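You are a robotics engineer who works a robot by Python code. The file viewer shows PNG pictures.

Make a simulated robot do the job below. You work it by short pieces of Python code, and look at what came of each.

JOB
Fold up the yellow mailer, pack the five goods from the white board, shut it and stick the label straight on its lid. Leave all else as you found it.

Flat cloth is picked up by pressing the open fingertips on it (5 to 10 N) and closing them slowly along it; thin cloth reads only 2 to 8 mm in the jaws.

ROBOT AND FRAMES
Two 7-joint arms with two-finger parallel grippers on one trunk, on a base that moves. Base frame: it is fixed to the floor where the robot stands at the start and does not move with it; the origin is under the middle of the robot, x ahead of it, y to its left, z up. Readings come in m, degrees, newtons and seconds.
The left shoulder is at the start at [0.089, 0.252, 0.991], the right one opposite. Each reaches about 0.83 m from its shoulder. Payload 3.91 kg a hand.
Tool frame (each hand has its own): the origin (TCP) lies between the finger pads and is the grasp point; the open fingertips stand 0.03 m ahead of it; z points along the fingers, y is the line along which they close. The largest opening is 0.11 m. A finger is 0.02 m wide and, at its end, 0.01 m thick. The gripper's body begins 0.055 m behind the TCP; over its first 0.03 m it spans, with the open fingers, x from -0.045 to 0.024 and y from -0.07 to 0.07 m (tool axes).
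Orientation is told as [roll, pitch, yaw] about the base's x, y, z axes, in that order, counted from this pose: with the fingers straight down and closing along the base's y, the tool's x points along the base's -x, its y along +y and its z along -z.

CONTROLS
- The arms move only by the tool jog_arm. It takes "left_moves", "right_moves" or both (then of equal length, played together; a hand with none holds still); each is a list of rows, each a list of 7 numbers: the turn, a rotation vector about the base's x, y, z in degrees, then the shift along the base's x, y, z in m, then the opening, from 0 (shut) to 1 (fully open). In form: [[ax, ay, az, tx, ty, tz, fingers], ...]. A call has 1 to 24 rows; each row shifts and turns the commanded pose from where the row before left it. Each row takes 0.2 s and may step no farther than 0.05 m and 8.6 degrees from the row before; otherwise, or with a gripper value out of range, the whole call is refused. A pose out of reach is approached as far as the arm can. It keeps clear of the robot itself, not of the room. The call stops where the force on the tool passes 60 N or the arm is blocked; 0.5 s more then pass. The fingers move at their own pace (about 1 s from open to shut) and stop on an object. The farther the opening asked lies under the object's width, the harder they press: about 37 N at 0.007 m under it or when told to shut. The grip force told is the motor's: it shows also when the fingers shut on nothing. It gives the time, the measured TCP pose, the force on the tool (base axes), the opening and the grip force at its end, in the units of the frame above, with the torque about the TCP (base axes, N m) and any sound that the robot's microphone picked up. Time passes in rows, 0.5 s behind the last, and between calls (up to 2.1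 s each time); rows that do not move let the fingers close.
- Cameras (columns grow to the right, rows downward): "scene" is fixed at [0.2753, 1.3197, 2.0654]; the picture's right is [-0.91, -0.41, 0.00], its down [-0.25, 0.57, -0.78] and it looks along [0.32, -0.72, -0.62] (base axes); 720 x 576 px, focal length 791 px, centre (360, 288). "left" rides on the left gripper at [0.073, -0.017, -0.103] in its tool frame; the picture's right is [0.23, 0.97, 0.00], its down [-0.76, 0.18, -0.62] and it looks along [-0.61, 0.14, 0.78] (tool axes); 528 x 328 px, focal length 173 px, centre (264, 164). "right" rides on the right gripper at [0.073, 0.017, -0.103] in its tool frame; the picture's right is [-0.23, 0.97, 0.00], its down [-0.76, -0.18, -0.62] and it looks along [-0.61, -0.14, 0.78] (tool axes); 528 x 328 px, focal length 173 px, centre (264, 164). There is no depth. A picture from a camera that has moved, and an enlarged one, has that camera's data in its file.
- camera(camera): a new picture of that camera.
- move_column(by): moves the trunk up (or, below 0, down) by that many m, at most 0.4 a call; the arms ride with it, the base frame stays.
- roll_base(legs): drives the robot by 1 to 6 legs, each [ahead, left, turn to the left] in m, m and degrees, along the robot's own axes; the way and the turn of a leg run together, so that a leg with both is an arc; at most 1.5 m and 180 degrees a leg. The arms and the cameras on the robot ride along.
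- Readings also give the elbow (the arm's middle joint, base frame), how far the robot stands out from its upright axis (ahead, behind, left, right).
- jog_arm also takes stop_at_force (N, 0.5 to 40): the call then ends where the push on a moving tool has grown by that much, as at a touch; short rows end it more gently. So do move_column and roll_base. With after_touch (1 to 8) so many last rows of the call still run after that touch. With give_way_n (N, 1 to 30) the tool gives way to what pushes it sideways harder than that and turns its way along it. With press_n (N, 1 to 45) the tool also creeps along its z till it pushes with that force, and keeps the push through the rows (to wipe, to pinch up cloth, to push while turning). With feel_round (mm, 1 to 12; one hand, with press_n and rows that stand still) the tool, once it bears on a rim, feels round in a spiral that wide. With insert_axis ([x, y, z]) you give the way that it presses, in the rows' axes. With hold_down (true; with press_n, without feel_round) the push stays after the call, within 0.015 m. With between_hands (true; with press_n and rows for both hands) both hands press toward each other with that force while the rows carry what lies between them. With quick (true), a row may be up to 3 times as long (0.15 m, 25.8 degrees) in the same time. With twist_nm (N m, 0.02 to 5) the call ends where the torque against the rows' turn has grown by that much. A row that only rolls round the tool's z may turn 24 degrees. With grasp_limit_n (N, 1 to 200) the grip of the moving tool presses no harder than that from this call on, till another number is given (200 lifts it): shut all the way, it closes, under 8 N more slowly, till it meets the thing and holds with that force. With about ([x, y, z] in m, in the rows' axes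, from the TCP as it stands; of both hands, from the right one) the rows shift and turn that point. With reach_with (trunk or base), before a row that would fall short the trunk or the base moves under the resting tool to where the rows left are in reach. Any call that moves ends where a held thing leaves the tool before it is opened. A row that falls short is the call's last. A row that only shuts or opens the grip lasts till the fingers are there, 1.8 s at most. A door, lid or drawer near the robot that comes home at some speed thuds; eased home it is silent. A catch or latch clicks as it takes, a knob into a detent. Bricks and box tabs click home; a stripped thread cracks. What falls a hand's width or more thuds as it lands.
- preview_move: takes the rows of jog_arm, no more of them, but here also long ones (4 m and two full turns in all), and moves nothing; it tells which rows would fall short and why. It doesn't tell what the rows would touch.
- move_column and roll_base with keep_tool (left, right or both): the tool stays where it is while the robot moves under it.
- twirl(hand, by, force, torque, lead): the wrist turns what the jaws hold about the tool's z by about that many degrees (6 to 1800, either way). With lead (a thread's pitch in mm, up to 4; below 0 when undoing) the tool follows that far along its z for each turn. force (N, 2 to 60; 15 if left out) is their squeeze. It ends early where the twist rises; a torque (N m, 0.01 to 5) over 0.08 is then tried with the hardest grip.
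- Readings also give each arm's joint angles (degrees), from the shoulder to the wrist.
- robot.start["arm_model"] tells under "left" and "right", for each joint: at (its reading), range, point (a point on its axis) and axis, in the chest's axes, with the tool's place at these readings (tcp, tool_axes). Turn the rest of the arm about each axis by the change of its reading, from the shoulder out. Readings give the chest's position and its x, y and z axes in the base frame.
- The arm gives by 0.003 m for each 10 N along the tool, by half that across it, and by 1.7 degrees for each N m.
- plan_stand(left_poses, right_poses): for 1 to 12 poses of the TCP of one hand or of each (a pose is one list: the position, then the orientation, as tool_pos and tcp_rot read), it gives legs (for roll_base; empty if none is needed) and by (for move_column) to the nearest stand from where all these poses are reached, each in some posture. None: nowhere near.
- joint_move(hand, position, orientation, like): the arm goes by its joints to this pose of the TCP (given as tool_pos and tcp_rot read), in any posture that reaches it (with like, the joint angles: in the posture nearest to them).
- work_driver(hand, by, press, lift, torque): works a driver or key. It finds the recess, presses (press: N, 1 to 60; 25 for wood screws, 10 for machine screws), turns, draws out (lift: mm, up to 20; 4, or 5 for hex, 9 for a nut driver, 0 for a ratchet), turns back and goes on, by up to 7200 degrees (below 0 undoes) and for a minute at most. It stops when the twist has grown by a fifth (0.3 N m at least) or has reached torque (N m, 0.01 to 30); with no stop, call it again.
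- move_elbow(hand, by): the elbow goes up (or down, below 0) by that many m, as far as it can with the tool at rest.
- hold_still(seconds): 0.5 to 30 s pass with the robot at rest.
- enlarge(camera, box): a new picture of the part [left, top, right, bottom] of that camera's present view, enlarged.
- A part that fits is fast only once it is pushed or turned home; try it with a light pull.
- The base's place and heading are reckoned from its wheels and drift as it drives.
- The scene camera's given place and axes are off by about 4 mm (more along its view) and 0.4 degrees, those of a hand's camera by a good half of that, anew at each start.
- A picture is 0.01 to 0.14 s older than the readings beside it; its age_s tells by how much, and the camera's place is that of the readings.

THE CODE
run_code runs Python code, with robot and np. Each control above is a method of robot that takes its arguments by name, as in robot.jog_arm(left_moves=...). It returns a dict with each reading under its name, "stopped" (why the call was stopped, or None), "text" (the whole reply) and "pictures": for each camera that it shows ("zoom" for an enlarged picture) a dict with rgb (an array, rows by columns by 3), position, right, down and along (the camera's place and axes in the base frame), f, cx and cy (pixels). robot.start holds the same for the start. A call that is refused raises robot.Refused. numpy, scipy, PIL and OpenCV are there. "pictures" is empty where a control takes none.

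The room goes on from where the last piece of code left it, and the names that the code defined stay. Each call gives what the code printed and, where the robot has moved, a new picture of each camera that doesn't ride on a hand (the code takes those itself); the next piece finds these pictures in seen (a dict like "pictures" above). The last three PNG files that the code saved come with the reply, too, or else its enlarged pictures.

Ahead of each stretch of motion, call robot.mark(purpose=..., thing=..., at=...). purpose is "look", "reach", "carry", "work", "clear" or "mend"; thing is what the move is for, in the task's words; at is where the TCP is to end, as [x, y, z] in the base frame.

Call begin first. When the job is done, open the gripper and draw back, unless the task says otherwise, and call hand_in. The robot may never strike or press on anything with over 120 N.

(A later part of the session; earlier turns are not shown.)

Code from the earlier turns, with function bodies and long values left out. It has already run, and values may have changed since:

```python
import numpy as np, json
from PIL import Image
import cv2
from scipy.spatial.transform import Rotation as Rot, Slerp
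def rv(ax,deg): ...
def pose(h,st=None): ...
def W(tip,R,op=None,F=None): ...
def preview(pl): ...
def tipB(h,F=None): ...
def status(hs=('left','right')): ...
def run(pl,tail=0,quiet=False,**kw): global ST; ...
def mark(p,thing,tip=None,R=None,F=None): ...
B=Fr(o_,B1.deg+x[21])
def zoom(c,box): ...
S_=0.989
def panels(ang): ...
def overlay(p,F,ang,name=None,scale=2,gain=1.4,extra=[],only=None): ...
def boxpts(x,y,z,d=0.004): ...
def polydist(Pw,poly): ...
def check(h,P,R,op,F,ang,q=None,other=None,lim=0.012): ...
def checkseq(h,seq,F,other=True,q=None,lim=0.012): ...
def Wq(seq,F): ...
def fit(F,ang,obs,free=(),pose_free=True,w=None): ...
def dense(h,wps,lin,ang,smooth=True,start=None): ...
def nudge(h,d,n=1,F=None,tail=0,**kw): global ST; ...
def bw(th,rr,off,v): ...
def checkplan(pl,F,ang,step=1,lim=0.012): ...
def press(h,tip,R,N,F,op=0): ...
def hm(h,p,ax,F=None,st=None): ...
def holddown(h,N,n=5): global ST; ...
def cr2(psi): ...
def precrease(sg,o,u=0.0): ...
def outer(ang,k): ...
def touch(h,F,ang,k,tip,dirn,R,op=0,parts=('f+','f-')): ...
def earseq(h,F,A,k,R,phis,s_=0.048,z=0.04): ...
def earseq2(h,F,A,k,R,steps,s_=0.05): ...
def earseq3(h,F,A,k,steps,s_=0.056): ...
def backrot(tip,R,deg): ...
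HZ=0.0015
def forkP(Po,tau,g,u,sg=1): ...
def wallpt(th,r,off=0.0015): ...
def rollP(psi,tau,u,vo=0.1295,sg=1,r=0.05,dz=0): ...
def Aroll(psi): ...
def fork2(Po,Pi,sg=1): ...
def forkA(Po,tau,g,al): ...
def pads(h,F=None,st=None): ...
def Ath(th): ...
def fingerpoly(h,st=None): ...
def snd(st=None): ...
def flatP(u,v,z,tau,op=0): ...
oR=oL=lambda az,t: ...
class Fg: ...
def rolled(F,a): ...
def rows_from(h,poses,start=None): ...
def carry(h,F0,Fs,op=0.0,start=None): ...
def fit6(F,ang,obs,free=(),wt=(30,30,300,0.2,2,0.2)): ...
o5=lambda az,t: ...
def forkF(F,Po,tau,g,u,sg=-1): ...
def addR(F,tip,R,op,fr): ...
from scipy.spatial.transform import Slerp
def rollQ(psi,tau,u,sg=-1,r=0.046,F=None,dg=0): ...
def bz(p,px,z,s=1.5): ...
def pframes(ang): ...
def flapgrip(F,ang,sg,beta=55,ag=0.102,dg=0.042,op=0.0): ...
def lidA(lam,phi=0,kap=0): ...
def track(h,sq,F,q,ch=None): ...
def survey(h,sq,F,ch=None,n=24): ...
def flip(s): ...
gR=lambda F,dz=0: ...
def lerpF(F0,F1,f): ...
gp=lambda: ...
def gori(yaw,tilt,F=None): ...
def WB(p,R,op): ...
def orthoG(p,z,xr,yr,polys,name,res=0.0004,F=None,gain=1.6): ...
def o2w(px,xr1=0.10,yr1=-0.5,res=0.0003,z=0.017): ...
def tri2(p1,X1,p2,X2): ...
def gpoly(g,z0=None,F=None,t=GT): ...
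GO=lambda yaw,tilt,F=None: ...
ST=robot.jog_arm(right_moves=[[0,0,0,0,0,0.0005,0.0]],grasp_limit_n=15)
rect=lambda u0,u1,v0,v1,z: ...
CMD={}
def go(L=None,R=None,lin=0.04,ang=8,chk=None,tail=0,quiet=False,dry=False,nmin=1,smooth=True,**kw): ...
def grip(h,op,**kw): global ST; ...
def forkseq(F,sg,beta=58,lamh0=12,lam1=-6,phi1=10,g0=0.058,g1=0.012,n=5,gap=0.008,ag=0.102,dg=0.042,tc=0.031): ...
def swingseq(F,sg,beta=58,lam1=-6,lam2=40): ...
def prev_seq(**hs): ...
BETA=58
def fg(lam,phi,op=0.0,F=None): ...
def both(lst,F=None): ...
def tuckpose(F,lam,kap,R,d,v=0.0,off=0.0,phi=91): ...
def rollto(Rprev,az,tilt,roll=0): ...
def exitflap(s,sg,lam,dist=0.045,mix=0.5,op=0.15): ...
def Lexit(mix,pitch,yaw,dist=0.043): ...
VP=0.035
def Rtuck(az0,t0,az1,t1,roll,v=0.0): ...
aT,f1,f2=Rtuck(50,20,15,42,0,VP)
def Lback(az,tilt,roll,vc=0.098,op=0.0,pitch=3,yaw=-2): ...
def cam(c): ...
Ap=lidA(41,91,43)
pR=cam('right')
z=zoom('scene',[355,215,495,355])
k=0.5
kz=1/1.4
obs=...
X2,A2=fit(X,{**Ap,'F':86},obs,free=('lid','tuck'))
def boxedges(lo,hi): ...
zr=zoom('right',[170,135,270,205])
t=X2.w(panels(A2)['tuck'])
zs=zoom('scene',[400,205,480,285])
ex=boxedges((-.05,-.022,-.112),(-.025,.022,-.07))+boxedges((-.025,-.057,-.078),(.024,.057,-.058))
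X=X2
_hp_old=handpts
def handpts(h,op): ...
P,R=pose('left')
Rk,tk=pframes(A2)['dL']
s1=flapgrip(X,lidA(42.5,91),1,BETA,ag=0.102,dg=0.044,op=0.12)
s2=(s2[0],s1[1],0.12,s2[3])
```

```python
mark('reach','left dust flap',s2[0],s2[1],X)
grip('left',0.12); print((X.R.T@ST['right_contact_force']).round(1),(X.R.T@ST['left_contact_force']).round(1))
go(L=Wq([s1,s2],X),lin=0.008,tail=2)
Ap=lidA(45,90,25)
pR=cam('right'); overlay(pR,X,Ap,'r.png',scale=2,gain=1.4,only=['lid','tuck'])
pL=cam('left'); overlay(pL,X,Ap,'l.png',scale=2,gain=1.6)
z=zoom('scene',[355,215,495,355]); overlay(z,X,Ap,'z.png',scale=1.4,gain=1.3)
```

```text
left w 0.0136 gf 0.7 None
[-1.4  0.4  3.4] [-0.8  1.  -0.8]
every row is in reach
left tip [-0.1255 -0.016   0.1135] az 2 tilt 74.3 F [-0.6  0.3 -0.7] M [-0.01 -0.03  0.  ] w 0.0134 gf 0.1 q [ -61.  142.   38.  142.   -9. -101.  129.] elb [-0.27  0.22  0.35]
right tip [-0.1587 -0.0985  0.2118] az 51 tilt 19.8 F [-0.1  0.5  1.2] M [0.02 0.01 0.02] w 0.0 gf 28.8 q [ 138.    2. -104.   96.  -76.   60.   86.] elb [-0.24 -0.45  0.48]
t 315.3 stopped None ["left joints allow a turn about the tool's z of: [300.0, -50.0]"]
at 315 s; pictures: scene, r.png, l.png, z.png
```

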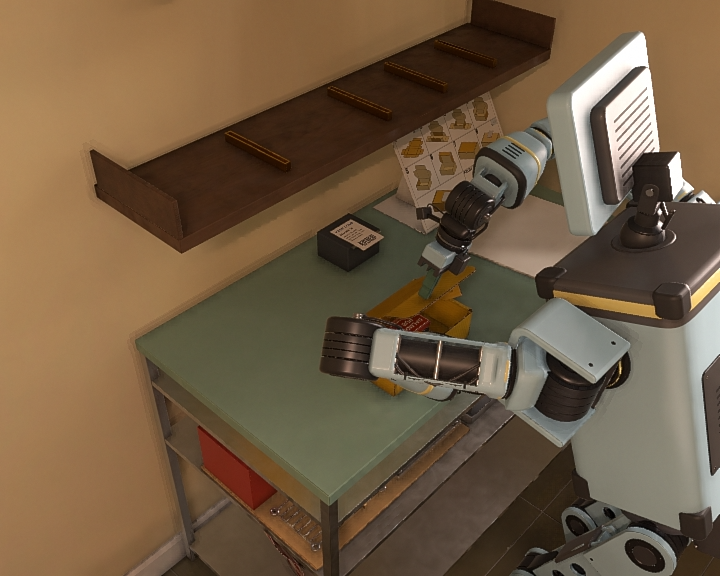

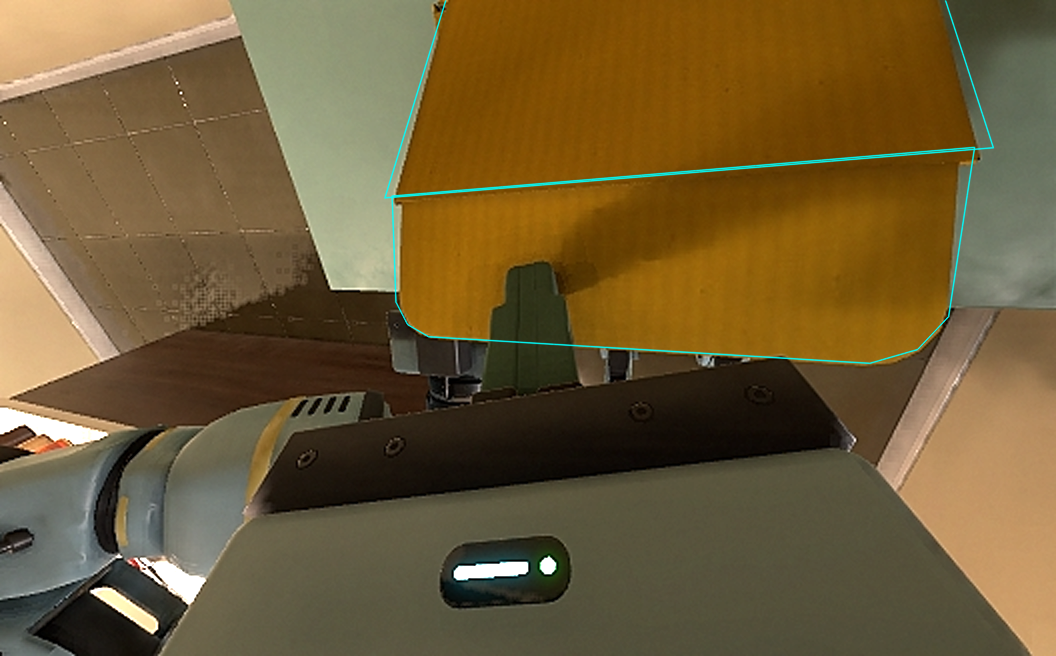

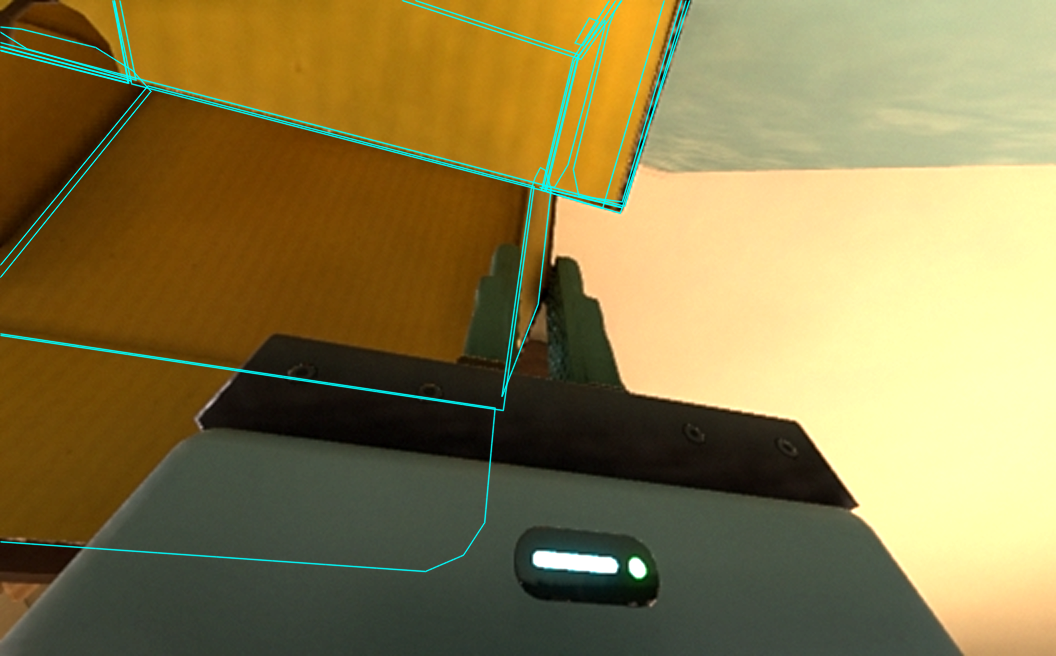

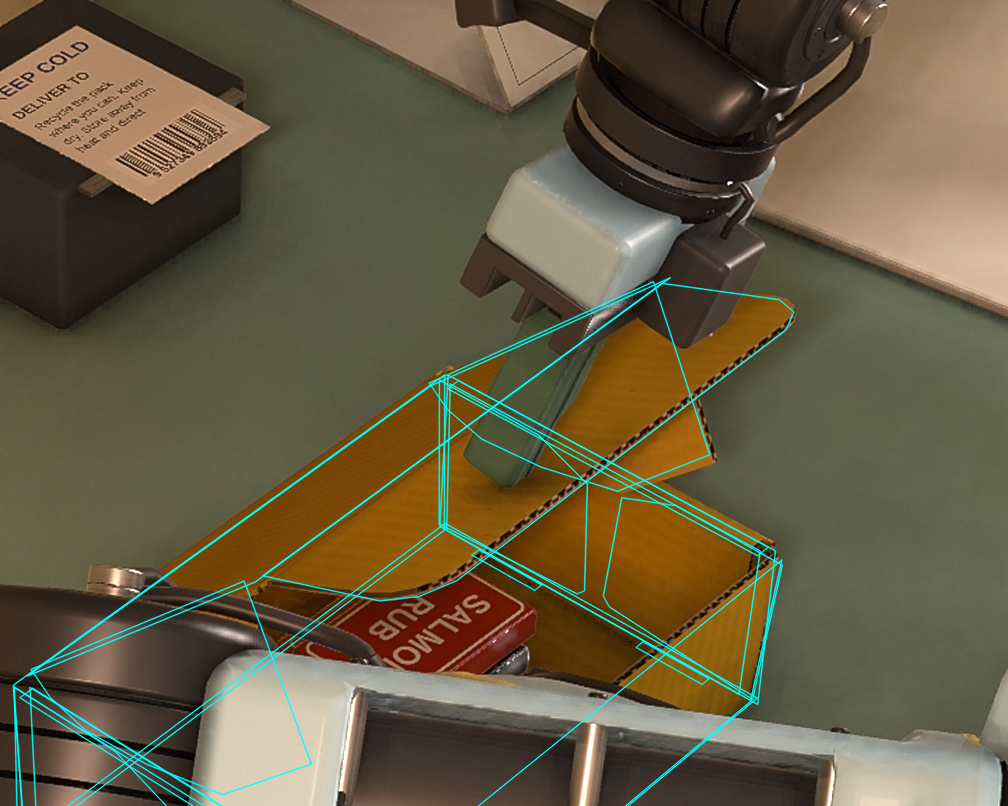

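```python
k=0.5;kz=1/1.4
obs=[('tuck',0,pR,(402*k,204*k)),('tuck',7,pR,(958*k,162*k)),('tuck',3,pR,(436*k,337*k)),('tuck',4,pR,(868*k,364*k)),
     ('tuck',4,z,(790*kz,325*kz)),('dR',5,z,(716*kz,461*kz)),('F',3,z,(776*kz,556*kz)),('F',0,pL,(620*k,211*k))]
X3,A3=fit(X,{**Ap,'F':86},obs,free=('lid','tuck'))
overlay(pR,X3,A3,'r.png',scale=2,gain=1.4,only=['lid','tuck'])
zl=zoom('left',[215,75,325,215]); overlay(zl,X3,A3,'l.png',scale=2,gain=2.0,only=['dL','lid'])
Rk,tk=pframes(A3)['dL']; print('grip on flap',(Rk.T@(tipB('left',X3)-tk)-[0.158,0.117,HZ]).round(4))
Rk,tk=pframes(A3)['tuck']; print('finger on tuck',(Rk.T@(tipB('right',X3)-tk)-[0.3165*S_,0,0]).round(4))
```

```text
pose [-0.0912 -0.1322  0.9528] {'F': 86, 'Bk': 87, 'lid': 50.8, 'dL': 90, 'eBL': 90, 'eBR': 90, 'tL': 90, 'iL': 90, 'eFL': 90, 'eFR': 90, 'sL': 90, 'tR': 90, 'iR': 90, 'sR': 90, 'tuck': 18.3, 'dR': 90} res mm [-0.1 -0.5  0.9 -1.2 -2.3  1.7  1.   1.6  0.7  2.8 -2.1  2.5  0.5 -0.2 -0.4 -1.7]
grip on flap [0.1081 0.0535 0.0004]
finger on tuck [ 0.0436  0.0348 -0.0091]
at 315 s; pictures: r.png, l.png
```

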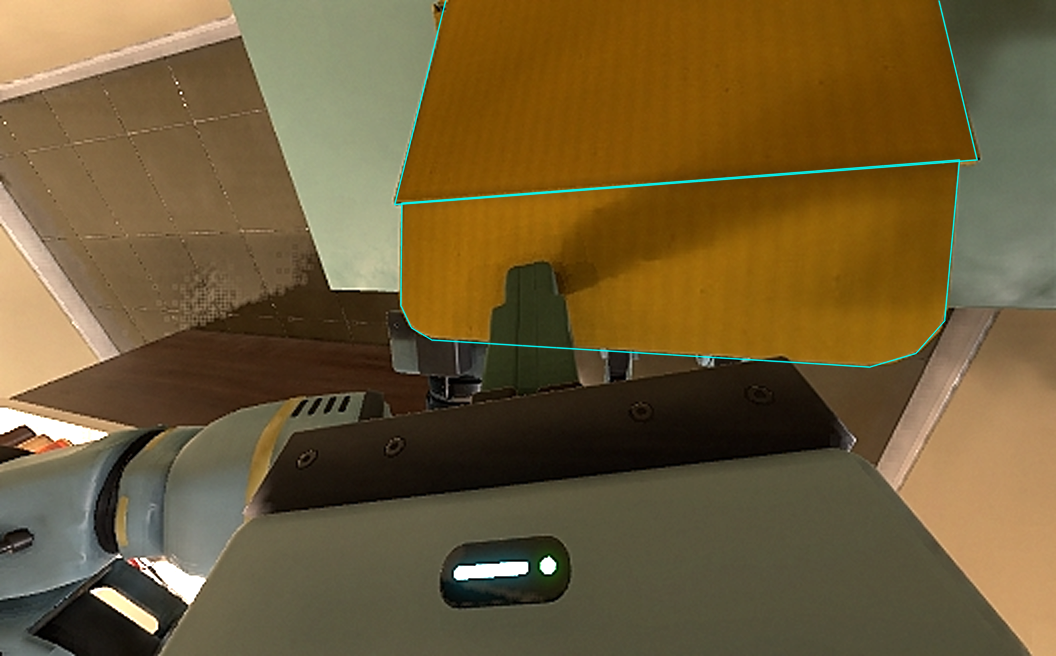

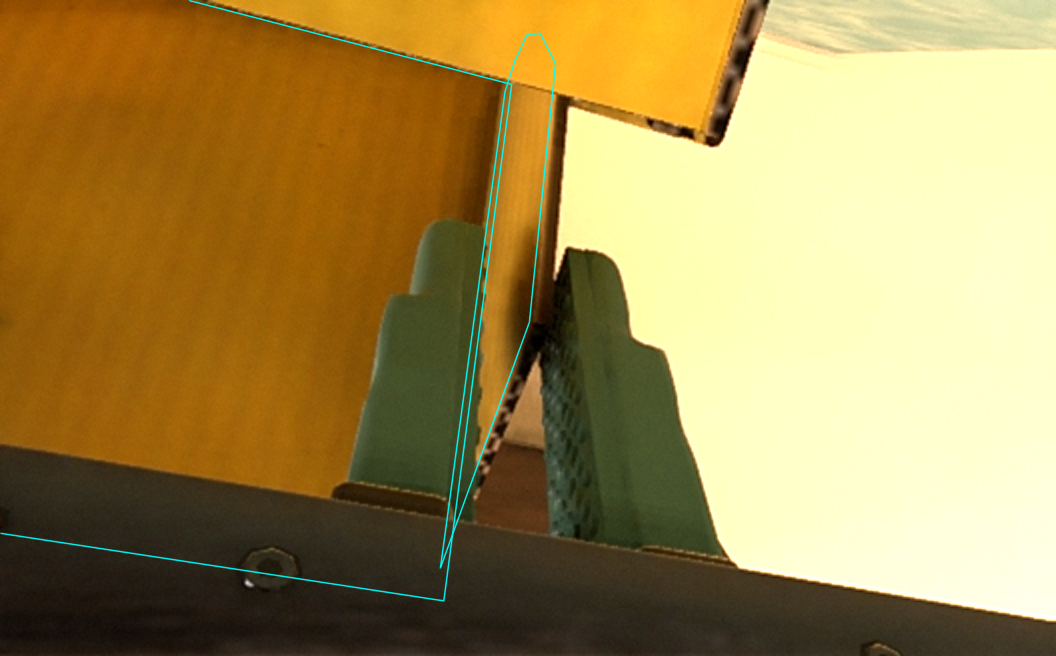

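```python
X=X3; LAM=47.8
def tuckclear(s,lam):
    P,R,_=W(s[0],s[1],0,X); out=[]
    pts={k:v@R.T+P for k,v in handpts('left',0.025).items()}
    for kap in (35,45,55,65,75,85,90,95,100):
        poly=X.w(panels(lidA(lam,90,kap))['tuck']); out.append((kap,int(1000*min(polydist(v,poly) for v in pts.values()))))
    return out
for ag,dg,be in [(0.108,0.0535,63.5),(0.106,0.060,58),(0.106,0.060,61),(0.104,0.059,60),(0.107,0.061,63)]:
    s=flapgrip(X,lidA(LAM,90.5),1,be,ag=ag,dg=dg,op=0.12); s41=flapgrip(X,lidA(41,90.5),1,be,ag=ag,dg=dg,op=0.0)
    print(ag,dg,be,np.round(s[0],3),tuckclear(s,LAM)); prev_seq(left=[s,s41])
```

```text
0.108 0.0535 63.5 [-0.032  0.117  0.113] [(35, 11), (45, 1), (55, 5), (65, 9), (75, 4), (85, 0), (90, 0), (95, 0), (100, 0)]
left hand would fall short: row 2 (row 2: joint 4 at its end (1 is at the shoulder); short by 0.005 m and 2.0 degrees; the last pose is in reach with the trunk moved by 0.05 m; with reach_with the robot looks for a place from which the rows are in reach)
0.106 0.06 58 [-0.035  0.117  0.107] [(35, 26), (45, 15), (55, 10), (65, 16), (75, 16), (85, 8), (90, 5), (95, 2), (100, 1)]
every row is in reach
0.106 0.06 61 [-0.035  0.117  0.107] [(35, 21), (45, 10), (55, 8), (65, 15), (75, 13), (85, 6), (90, 3), (95, 0), (100, 1)]
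every row is in reach
0.104 0.059 60 [-0.033  0.117  0.107] [(35, 22), (45, 11), (55, 7), (65, 13), (75, 14), (85, 7), (90, 4), (95, 2), (100, 0)]
every row is in reach
0.107 0.061 63 [-0.037  0.117  0.107] [(35, 19), (45, 7), (55, 8), (65, 15), (75, 11), (85, 4), (90, 2), (95, 0), (100, 0)]
left hand would fall short: row 2 (row 2: joint 4 at its end (1 is at the shoulder); short by 0.006 m and 2.0 degrees; the last pose is in reach with the trunk moved by 0.05 m; with reach_with the robot looks for a place from which the rows are in reach)
at 315 s; pictures: scene
```

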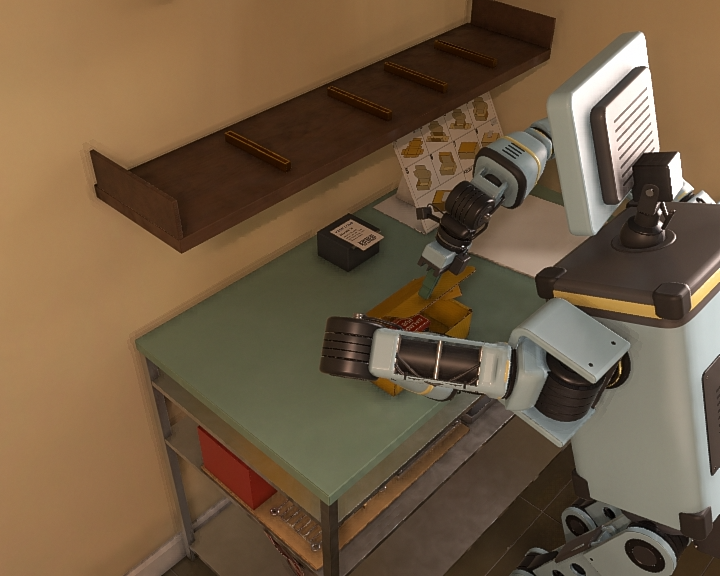

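```python
GL=dict(ag=0.105,dg=0.059)
lg=lambda lam,op=0.0,phi=90.5: flapgrip(X,lidA(lam,phi),1,58,op=op,**GL)
mark('reach','left dust flap',lg(LAM)[0],lg(LAM)[1],X)
go(L=Wq([lg(LAM,0.12)],X),lin=0.008,ang=3,quiet=True); grip('left',0.0); status()
R0=f1[0][1]; R1=f2[-1][1]; sl=Slerp([0,1],Rot.from_matrix([R0,R1])); SR=lambda s:sl(s).as_matrix()
steps=[(47,22,0,0.046),(46,28,0,0.048),(45,35,0.05,0.05),(44,42,0.1,0.05),(43,50,0.17,0.05),(42.5,57,0.24,0.049),(42,64,0.31,0.049),(42,71,0.38,0.048),(42,78,0.45,0.048),(42,85,0.52,0.048)]
seqR=[tuckpose(X,l,k,SR(s),d,VP) for l,k,s,d in steps]; seqL=[lg(l) for l,k,s,d in steps]
pl={'left':rows_from('left',Wq(seqL,X),CMD.get('left')),'right':rows_from('right',Wq(seqR,X),CMD.get('right'))}
checkplan(pl,X,None); preview(pl); print(np.round(pl['right'][0],4)[:3])
```

```text
every row is in reach
left w 0.0018 gf 30.2 None
left tip [-0.1278 -0.0163  0.1082] az 1 tilt 79.6 F [ 0.4  1.1 -0.2] M [-0.04 -0.04 -0.06] w 0.0018 gf 30.2 q [ -66.  143.   37.  140.  -18. -105.  128.] elb [-0.26  0.21  0.33]
right tip [-0.1587 -0.0983  0.2117] az 51 tilt 20.0 F [ 0.2 -0.   1.1] M [-0.01  0.02  0.01] w 0.0 gf 28.9 q [ 138.    2. -104.   96.  -76.   60.   86.] elb [-0.24 -0.45  0.48]
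t 317.1 stopped None ["left joints allow a turn about the tool's z of: [300.0, -40.0]"]
every row is in reach
[[ 0.      0.      0.     -0.0027  0.0012  0.0014  0.    ]
 [ 0.      0.      0.     -0.0021  0.0007 -0.0016  0.    ]
 [-0.5182 -1.2206 -0.3911 -0.0027  0.001  -0.0031  0.    ]]
at 317 s; pictures: scene
```

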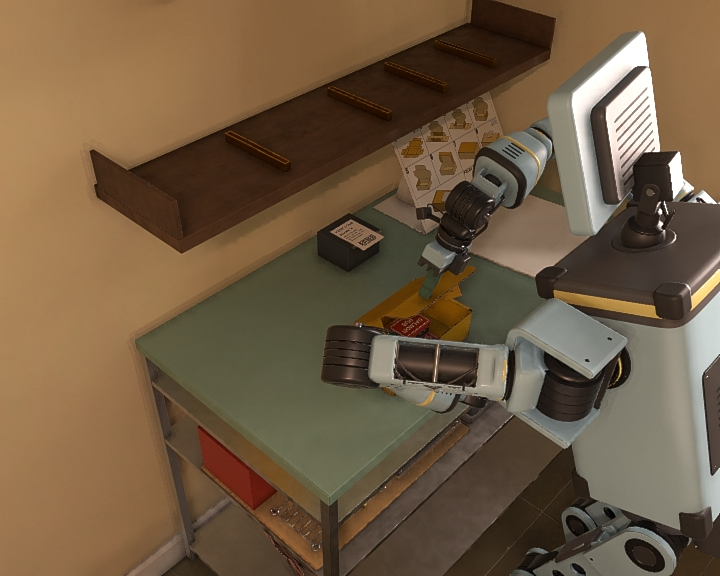

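```python
mark('work','tuck flap of the lid',seqR[-1][0],seqR[-1][1],X)
run(pl,tail=2)
for h in pl:
    if ST['stopped']: CMD.pop(h,None)
    else: CMD[h]=(pl[h][1][-1],pl[h][2][-1])
print(tipB('right',X),np.round(seqR[-1][0],4))
Ap=lidA(42,90,85)
pR=cam('right'); overlay(pR,X,Ap,'r.png',scale=2,gain=1.4)
pL=cam('left'); overlay(pL,X,Ap,'l.png',scale=2,gain=1.6)
z=zoom('scene',[355,235,495,375]); overlay(z,X,Ap,'z.png',scale=1.4,gain=1.3)
```

```text
left tip [-0.1236 -0.015   0.1178] az 2 tilt 73.8 F [ 0.2  0.9 -6.7] M [-0.03  0.08 -0.02] w 0.0024 gf 9.7 q [-61. 140.  40. 143.  -9. -99. 126.] elb [-0.27  0.23  0.35]
right tip [-0.152  -0.0962  0.1748] az 27 tilt 30.8 F [-0.4  0.4  8.5] M [-0.02 -0.11  0.  ] w 0.0 gf 28.5 q [ 143.   -4. -113.  105.  -97.   53.  110.] elb [-0.26 -0.42  0.5 ]
t 319.6 stopped None ["left joints allow a turn about the tool's z of: [300.0, -50.0]", "right joints allow a turn about the tool's z of: [60.0, -280.0]"]
[-0.0602  0.037   0.1748] [-0.0618  0.035   0.1709]
at 320 s; pictures: scene, r.png, l.png, z.png
```

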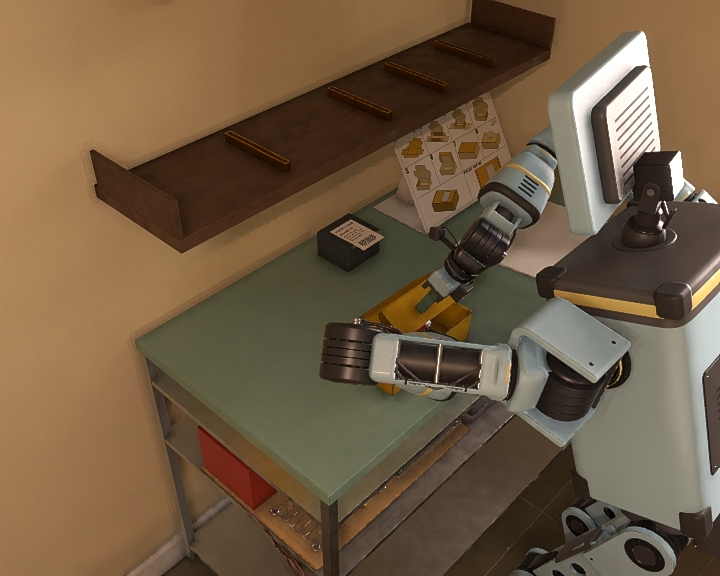

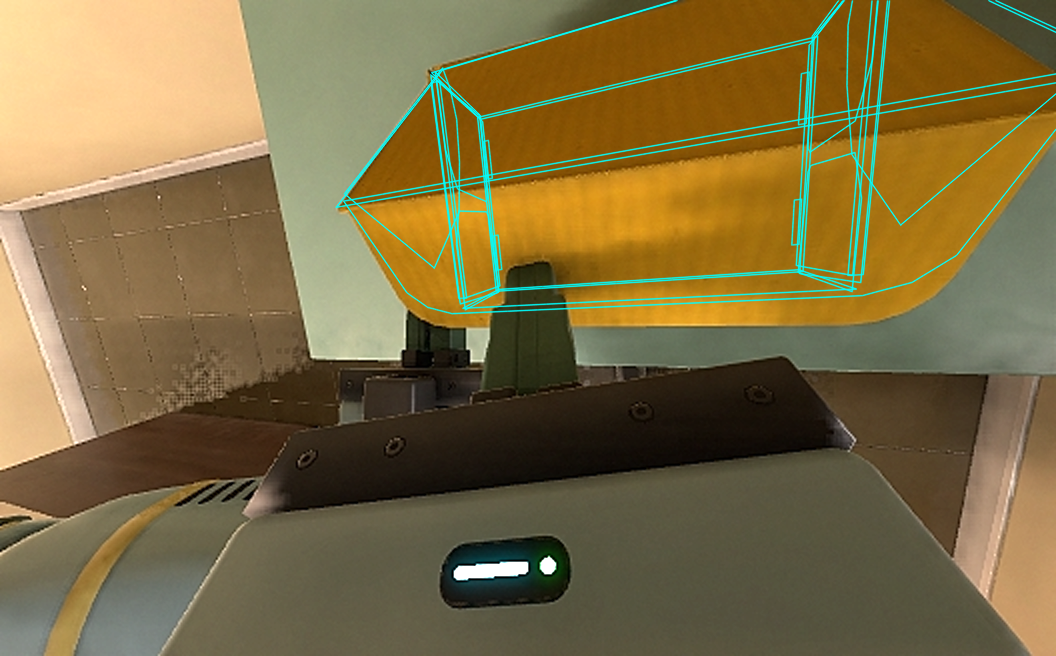

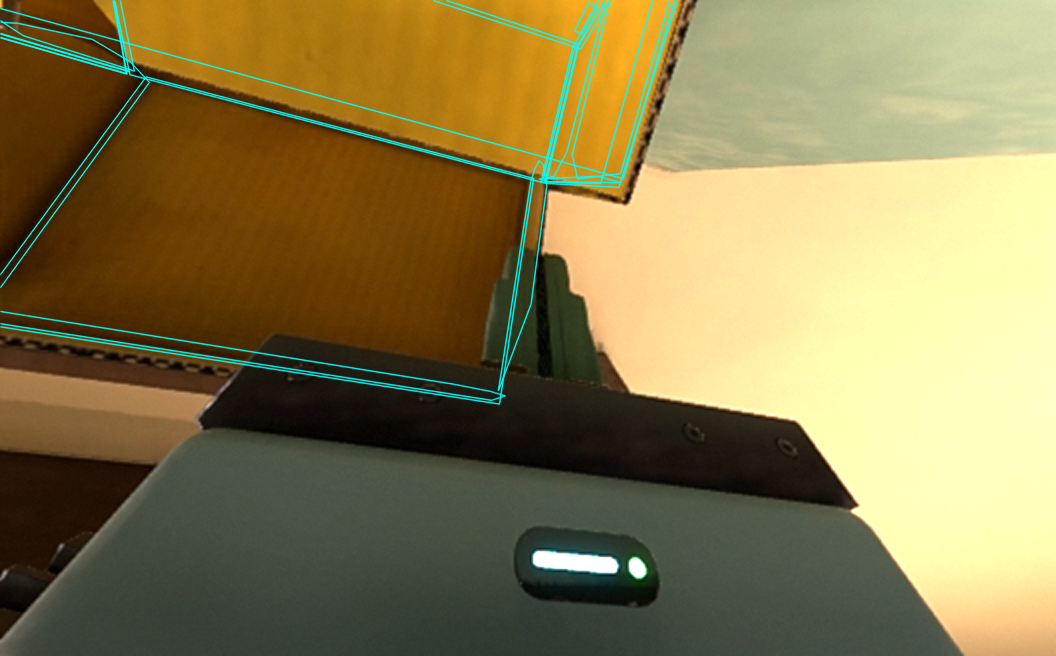

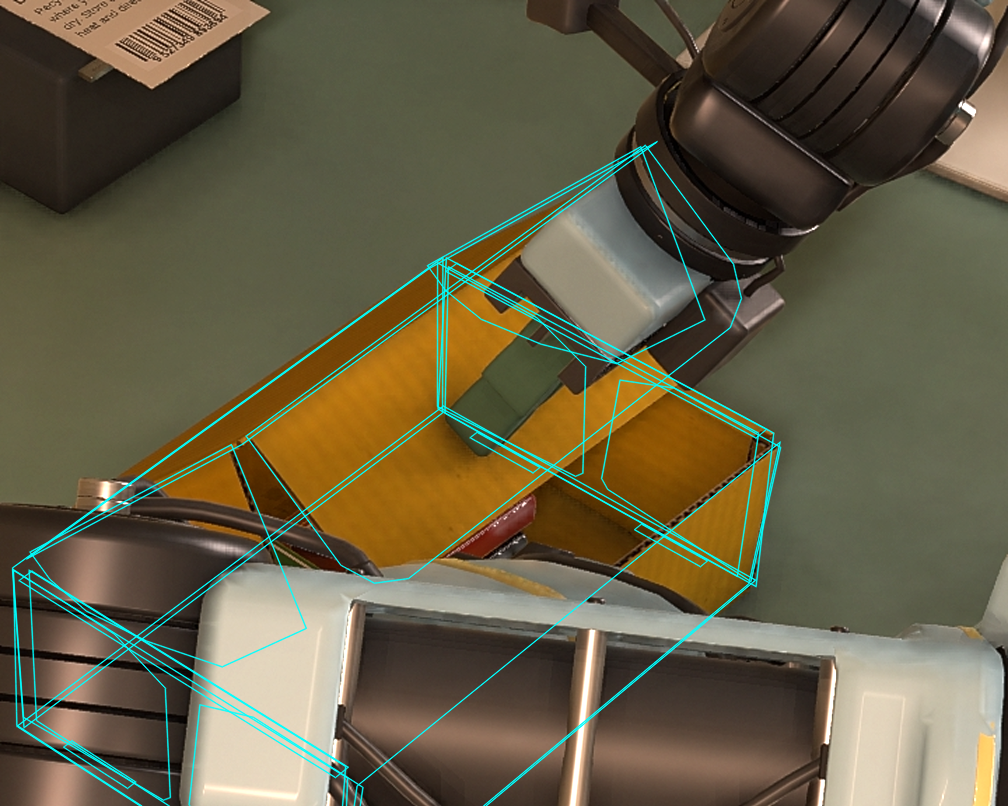

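```python
At=lidA(45,90,65)
sN=lg(42)
def Lback2(az,tilt,roll,pitch=5,du=0.012):
    tip=np.array(sN[0])+0.02*np.array([-np.cos(np.radians(42)),0,-np.sin(np.radians(42))]); tip[2]=max(tip[2],0.102)
    R=X.R@rv([0,1,0],-pitch)@X.R.T@sN[1]; e=(list(tip),R,0.13,At); Rk=rollto(R,az,tilt,roll); Rm=Slerp([0,1],Rot.from_matrix([R,Rk]))
    return [e,([-0.038,0.15,0.105],Rm(0.05).as_matrix(),0.1,At),([0.008,0.174,0.108],Rm(0.25).as_matrix(),0,At),([0.065,0.185,0.105],Rm(0.65).as_matrix(),0,At),([0.112+du,0.165,0.09],Rk,0,At),([0.115+du,0.115,0.07],Rk,0,At),([0.105+du,0.098,0.06],Rk,0,At)]
sB=Lback2(-78,42,15); checkseq('left',sB,X); prev_seq(left=sB)
pl=go(L=Wq(sB[:-1],X),lin=0.03,dry=True)
```

```text
[-0.045  0.117  0.106] [ -66.  144.   36.  141.  -18. -107.  129.]  | f+~dL 8, f-~dL 6
[-0.038  0.15   0.105] [-62. 132.  32. 142. -24. -93. 126.]  | 
[0.008 0.174 0.108] [-44. 119.  26. 135. -20. -54. 122.]  | 
[0.065 0.185 0.105] [-33. 125.  22. 109.   7.   4. 103.]  | 
[0.124 0.165 0.09 ] [-50. 145.  30.  68.   2.  50. 113.]  | 
[0.127 0.115 0.07 ] [-54. 146.  38.  69.  -5.  44. 119.]  | 
[0.117 0.098 0.06 ] [-55. 146.  39.  73.  -6.  41. 120.]  | f-~lid 12, f-~dL 12
every row is in reach
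every row is in reach
NOT RUN
at 320 s; pictures: scene
```

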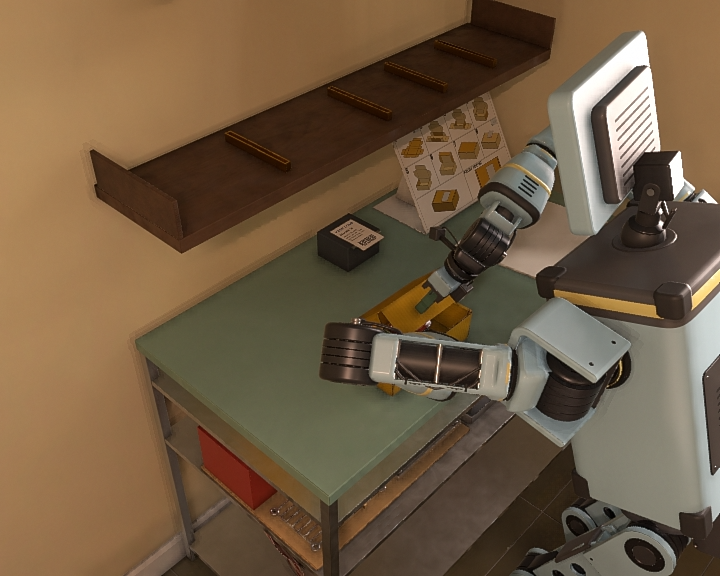

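```python
mark('clear','left dust flap',sB[1][0],sB[1][1],X)
grip('left',0.13,grasp_limit_n=200); status()
Ap=lidA(46,90,60)
pR=cam('right'); overlay(pR,X,Ap,'r.png',scale=2,gain=1.4,only=['lid','tuck'])
pL=cam('left'); overlay(pL,X,Ap,'l.png',scale=2,gain=1.6)
z=zoom('scene',[355,235,495,375]); overlay(z,X,Ap,'z.png',scale=1.4,gain=1.3)
```

```text
left w 0.0145 gf 0.1 None
left tip [-0.1237 -0.016   0.1206] az 1 tilt 74.0 F [-0.1  1.1 -0.5] M [0.   0.02 0.  ] w 0.0145 gf 0.1 q [-61. 140.  40. 143.  -9. -99. 126.] elb [-0.27  0.23  0.35]
right tip [-0.1545 -0.0961  0.1718] az 27 tilt 30.5 F [-1.9  0.1  2.7] M [-0.01  0.02 -0.03] w 0.0 gf 29.3 q [ 142.   -4. -113.  105.  -97.   53.  110.] elb [-0.26 -0.42  0.5 ]
t 320.4 stopped None ["left joints allow a turn about the tool's z of: [300.0, -50.0]"]
at 320 s; pictures: scene, r.png, l.png, z.png
```

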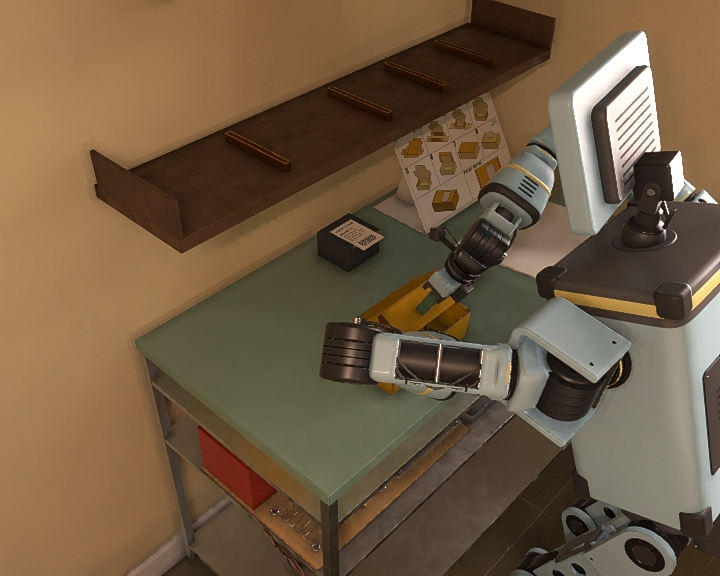

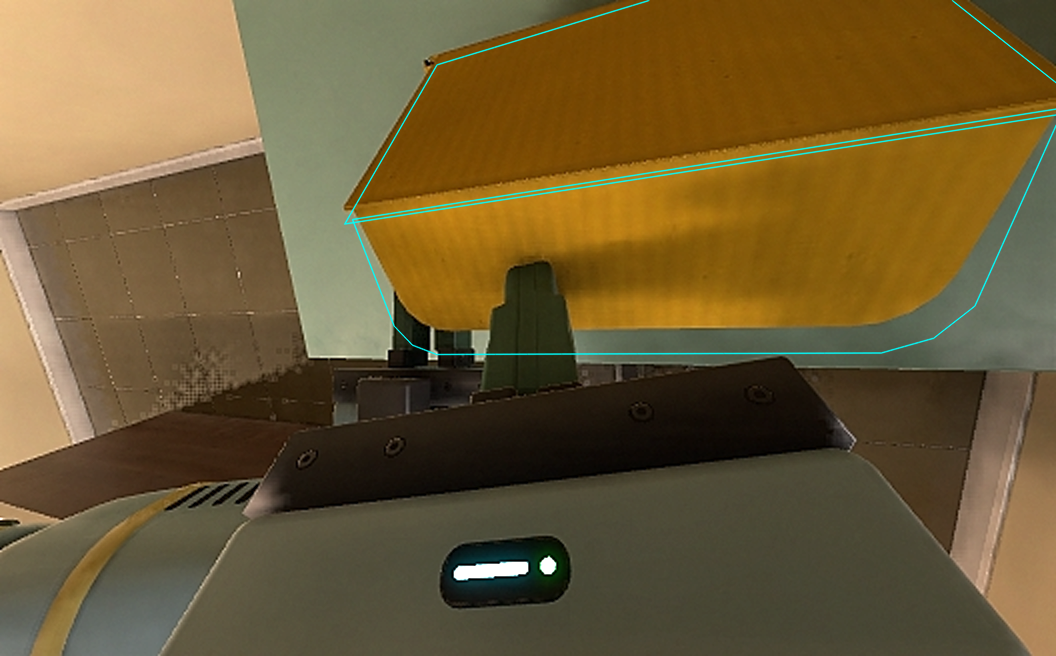

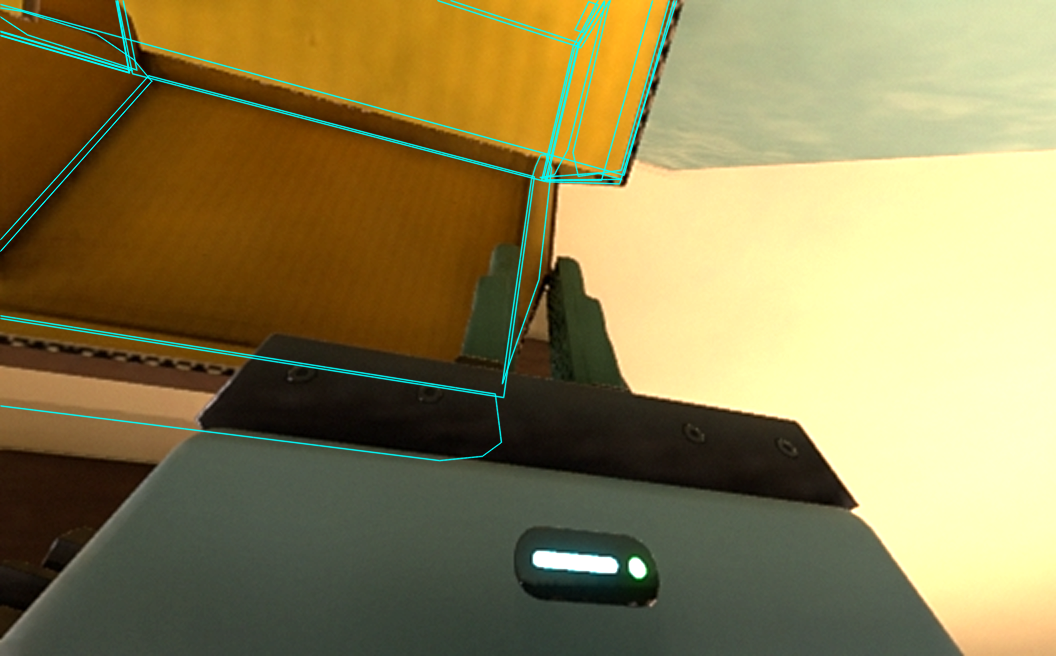

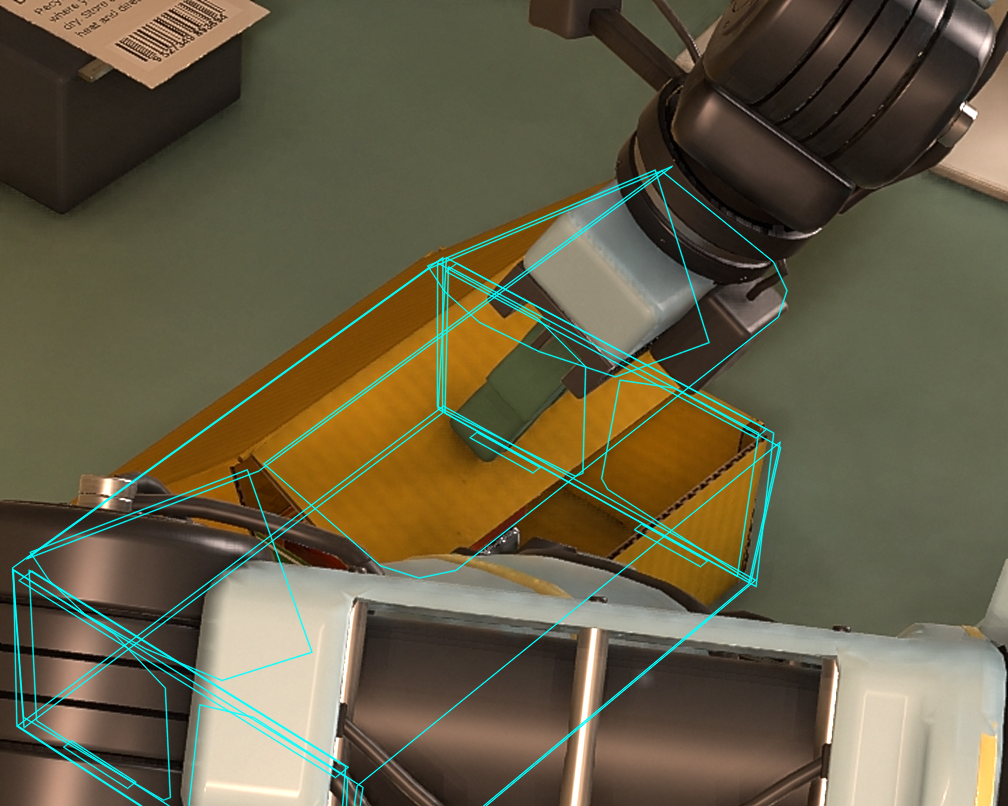

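```python
sB=Lback2(-78,42,15,du=0.008)
mark('reach','back of the mailer (to steady it)',sB[-1][0],sB[-1][1],X)
go(L=Wq(sB[:-1],X),lin=0.028)
Ap=lidA(47,90,70)
pR=cam('right'); overlay(pR,X,Ap,'r.png',scale=2,gain=1.4,only=['lid','tuck'])
pL=cam('left'); overlay(pL,X,Ap,'l.png',scale=2,gain=1.4)
z=zoom('scene',[315,235,495,405]); overlay(z,X,Ap,'z.png',scale=1.4,gain=1.3)
```

```text
every row is in reach
left tip [ 0.0316 -0.0163  0.0721] az -77 tilt 42.1 F [-0.2  0.2  2.7] M [0.04 0.   0.05] w 0.0017 gf 37.3 q [-58. 143.  46.  70. -16.  45. 125.] elb [-0.26  0.21  0.38]
right tip [-0.1539 -0.0973  0.1707] az 27 tilt 30.5 F [-0.4 -0.4 -0.2] M [ 0.03  0.02 -0.02] w 0.0 gf 29.0 q [ 142.   -4. -114.  105.  -97.   53.  110.] elb [-0.26 -0.42  0.5 ]
t 323.6 stopped None ["left joints allow a turn about the tool's z of: [310.0, -50.0]"]
at 324 s; pictures: scene, r.png, l.png, z.png
```

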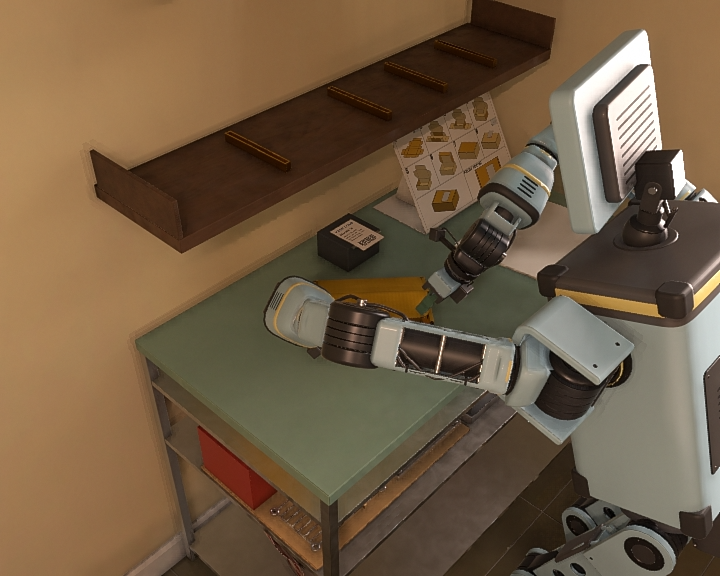

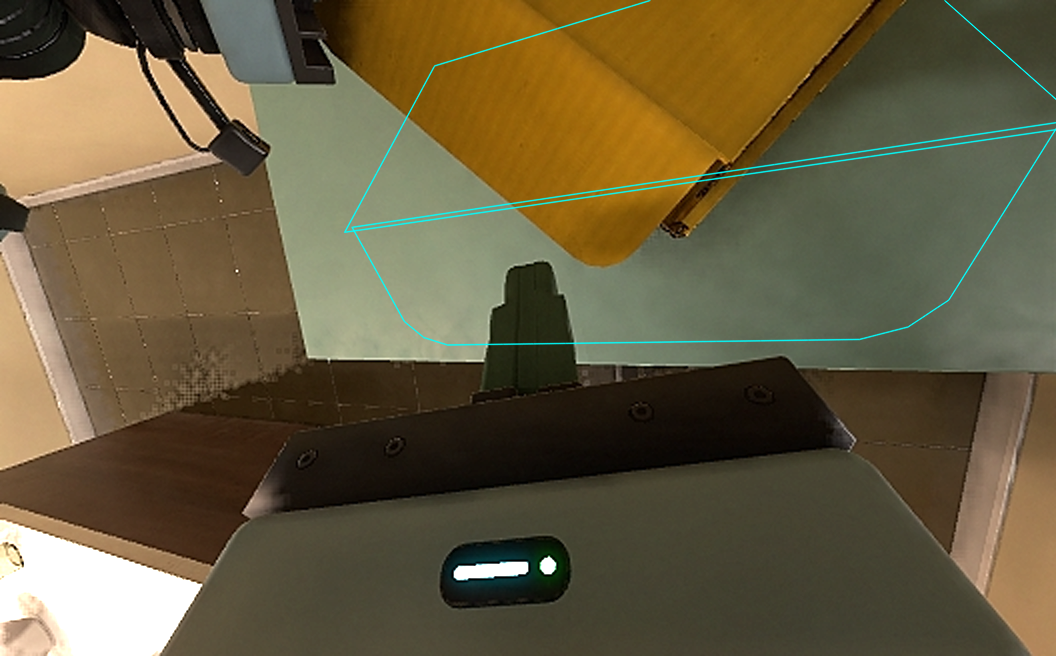

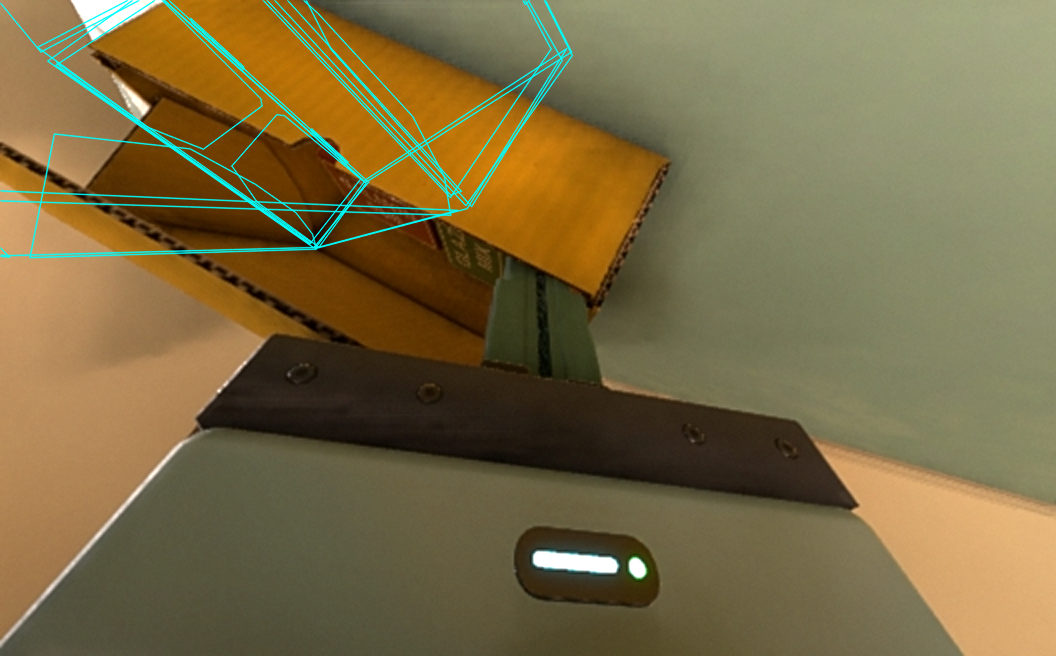

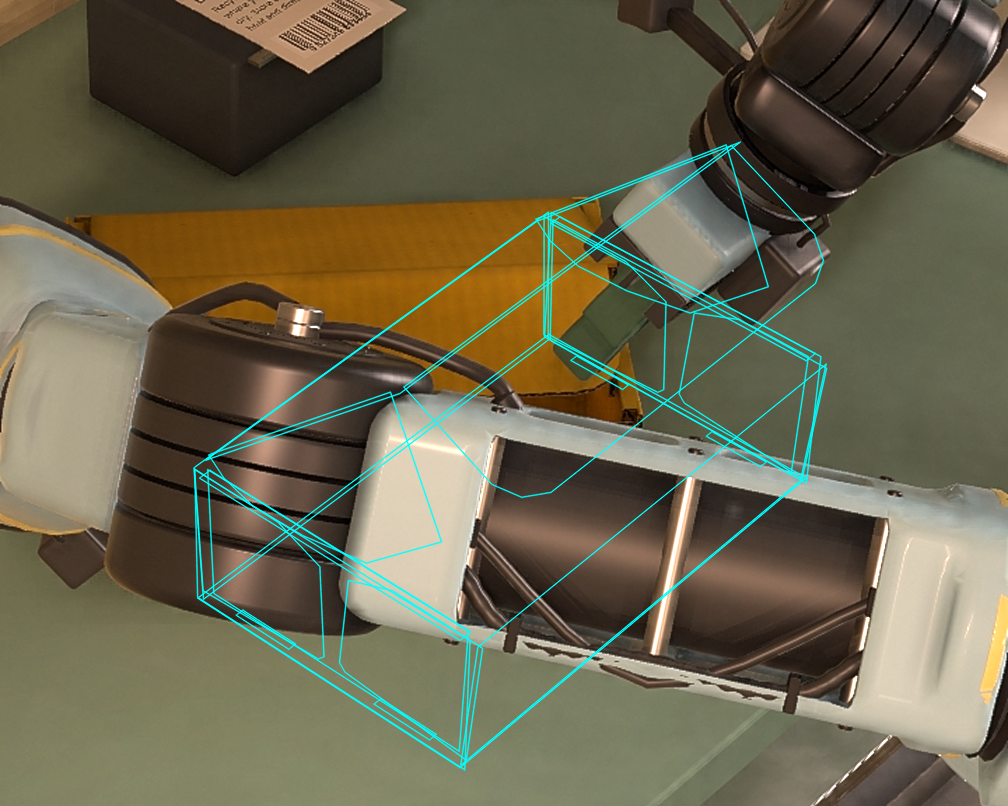

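```python
def save(p,name,scale=2,gain=1.5): Image.fromarray(np.clip(cv2.resize(p['rgb'],None,fx=scale,fy=scale,interpolation=cv2.INTER_CUBIC)*float(gain),0,255).astype(np.uint8)).save(name)
save(pR,'r.png');save(pL,'l.png');save(z,'z.png',1.4)
```

```text
at 324 s; pictures: r.png, l.png, z.png
```

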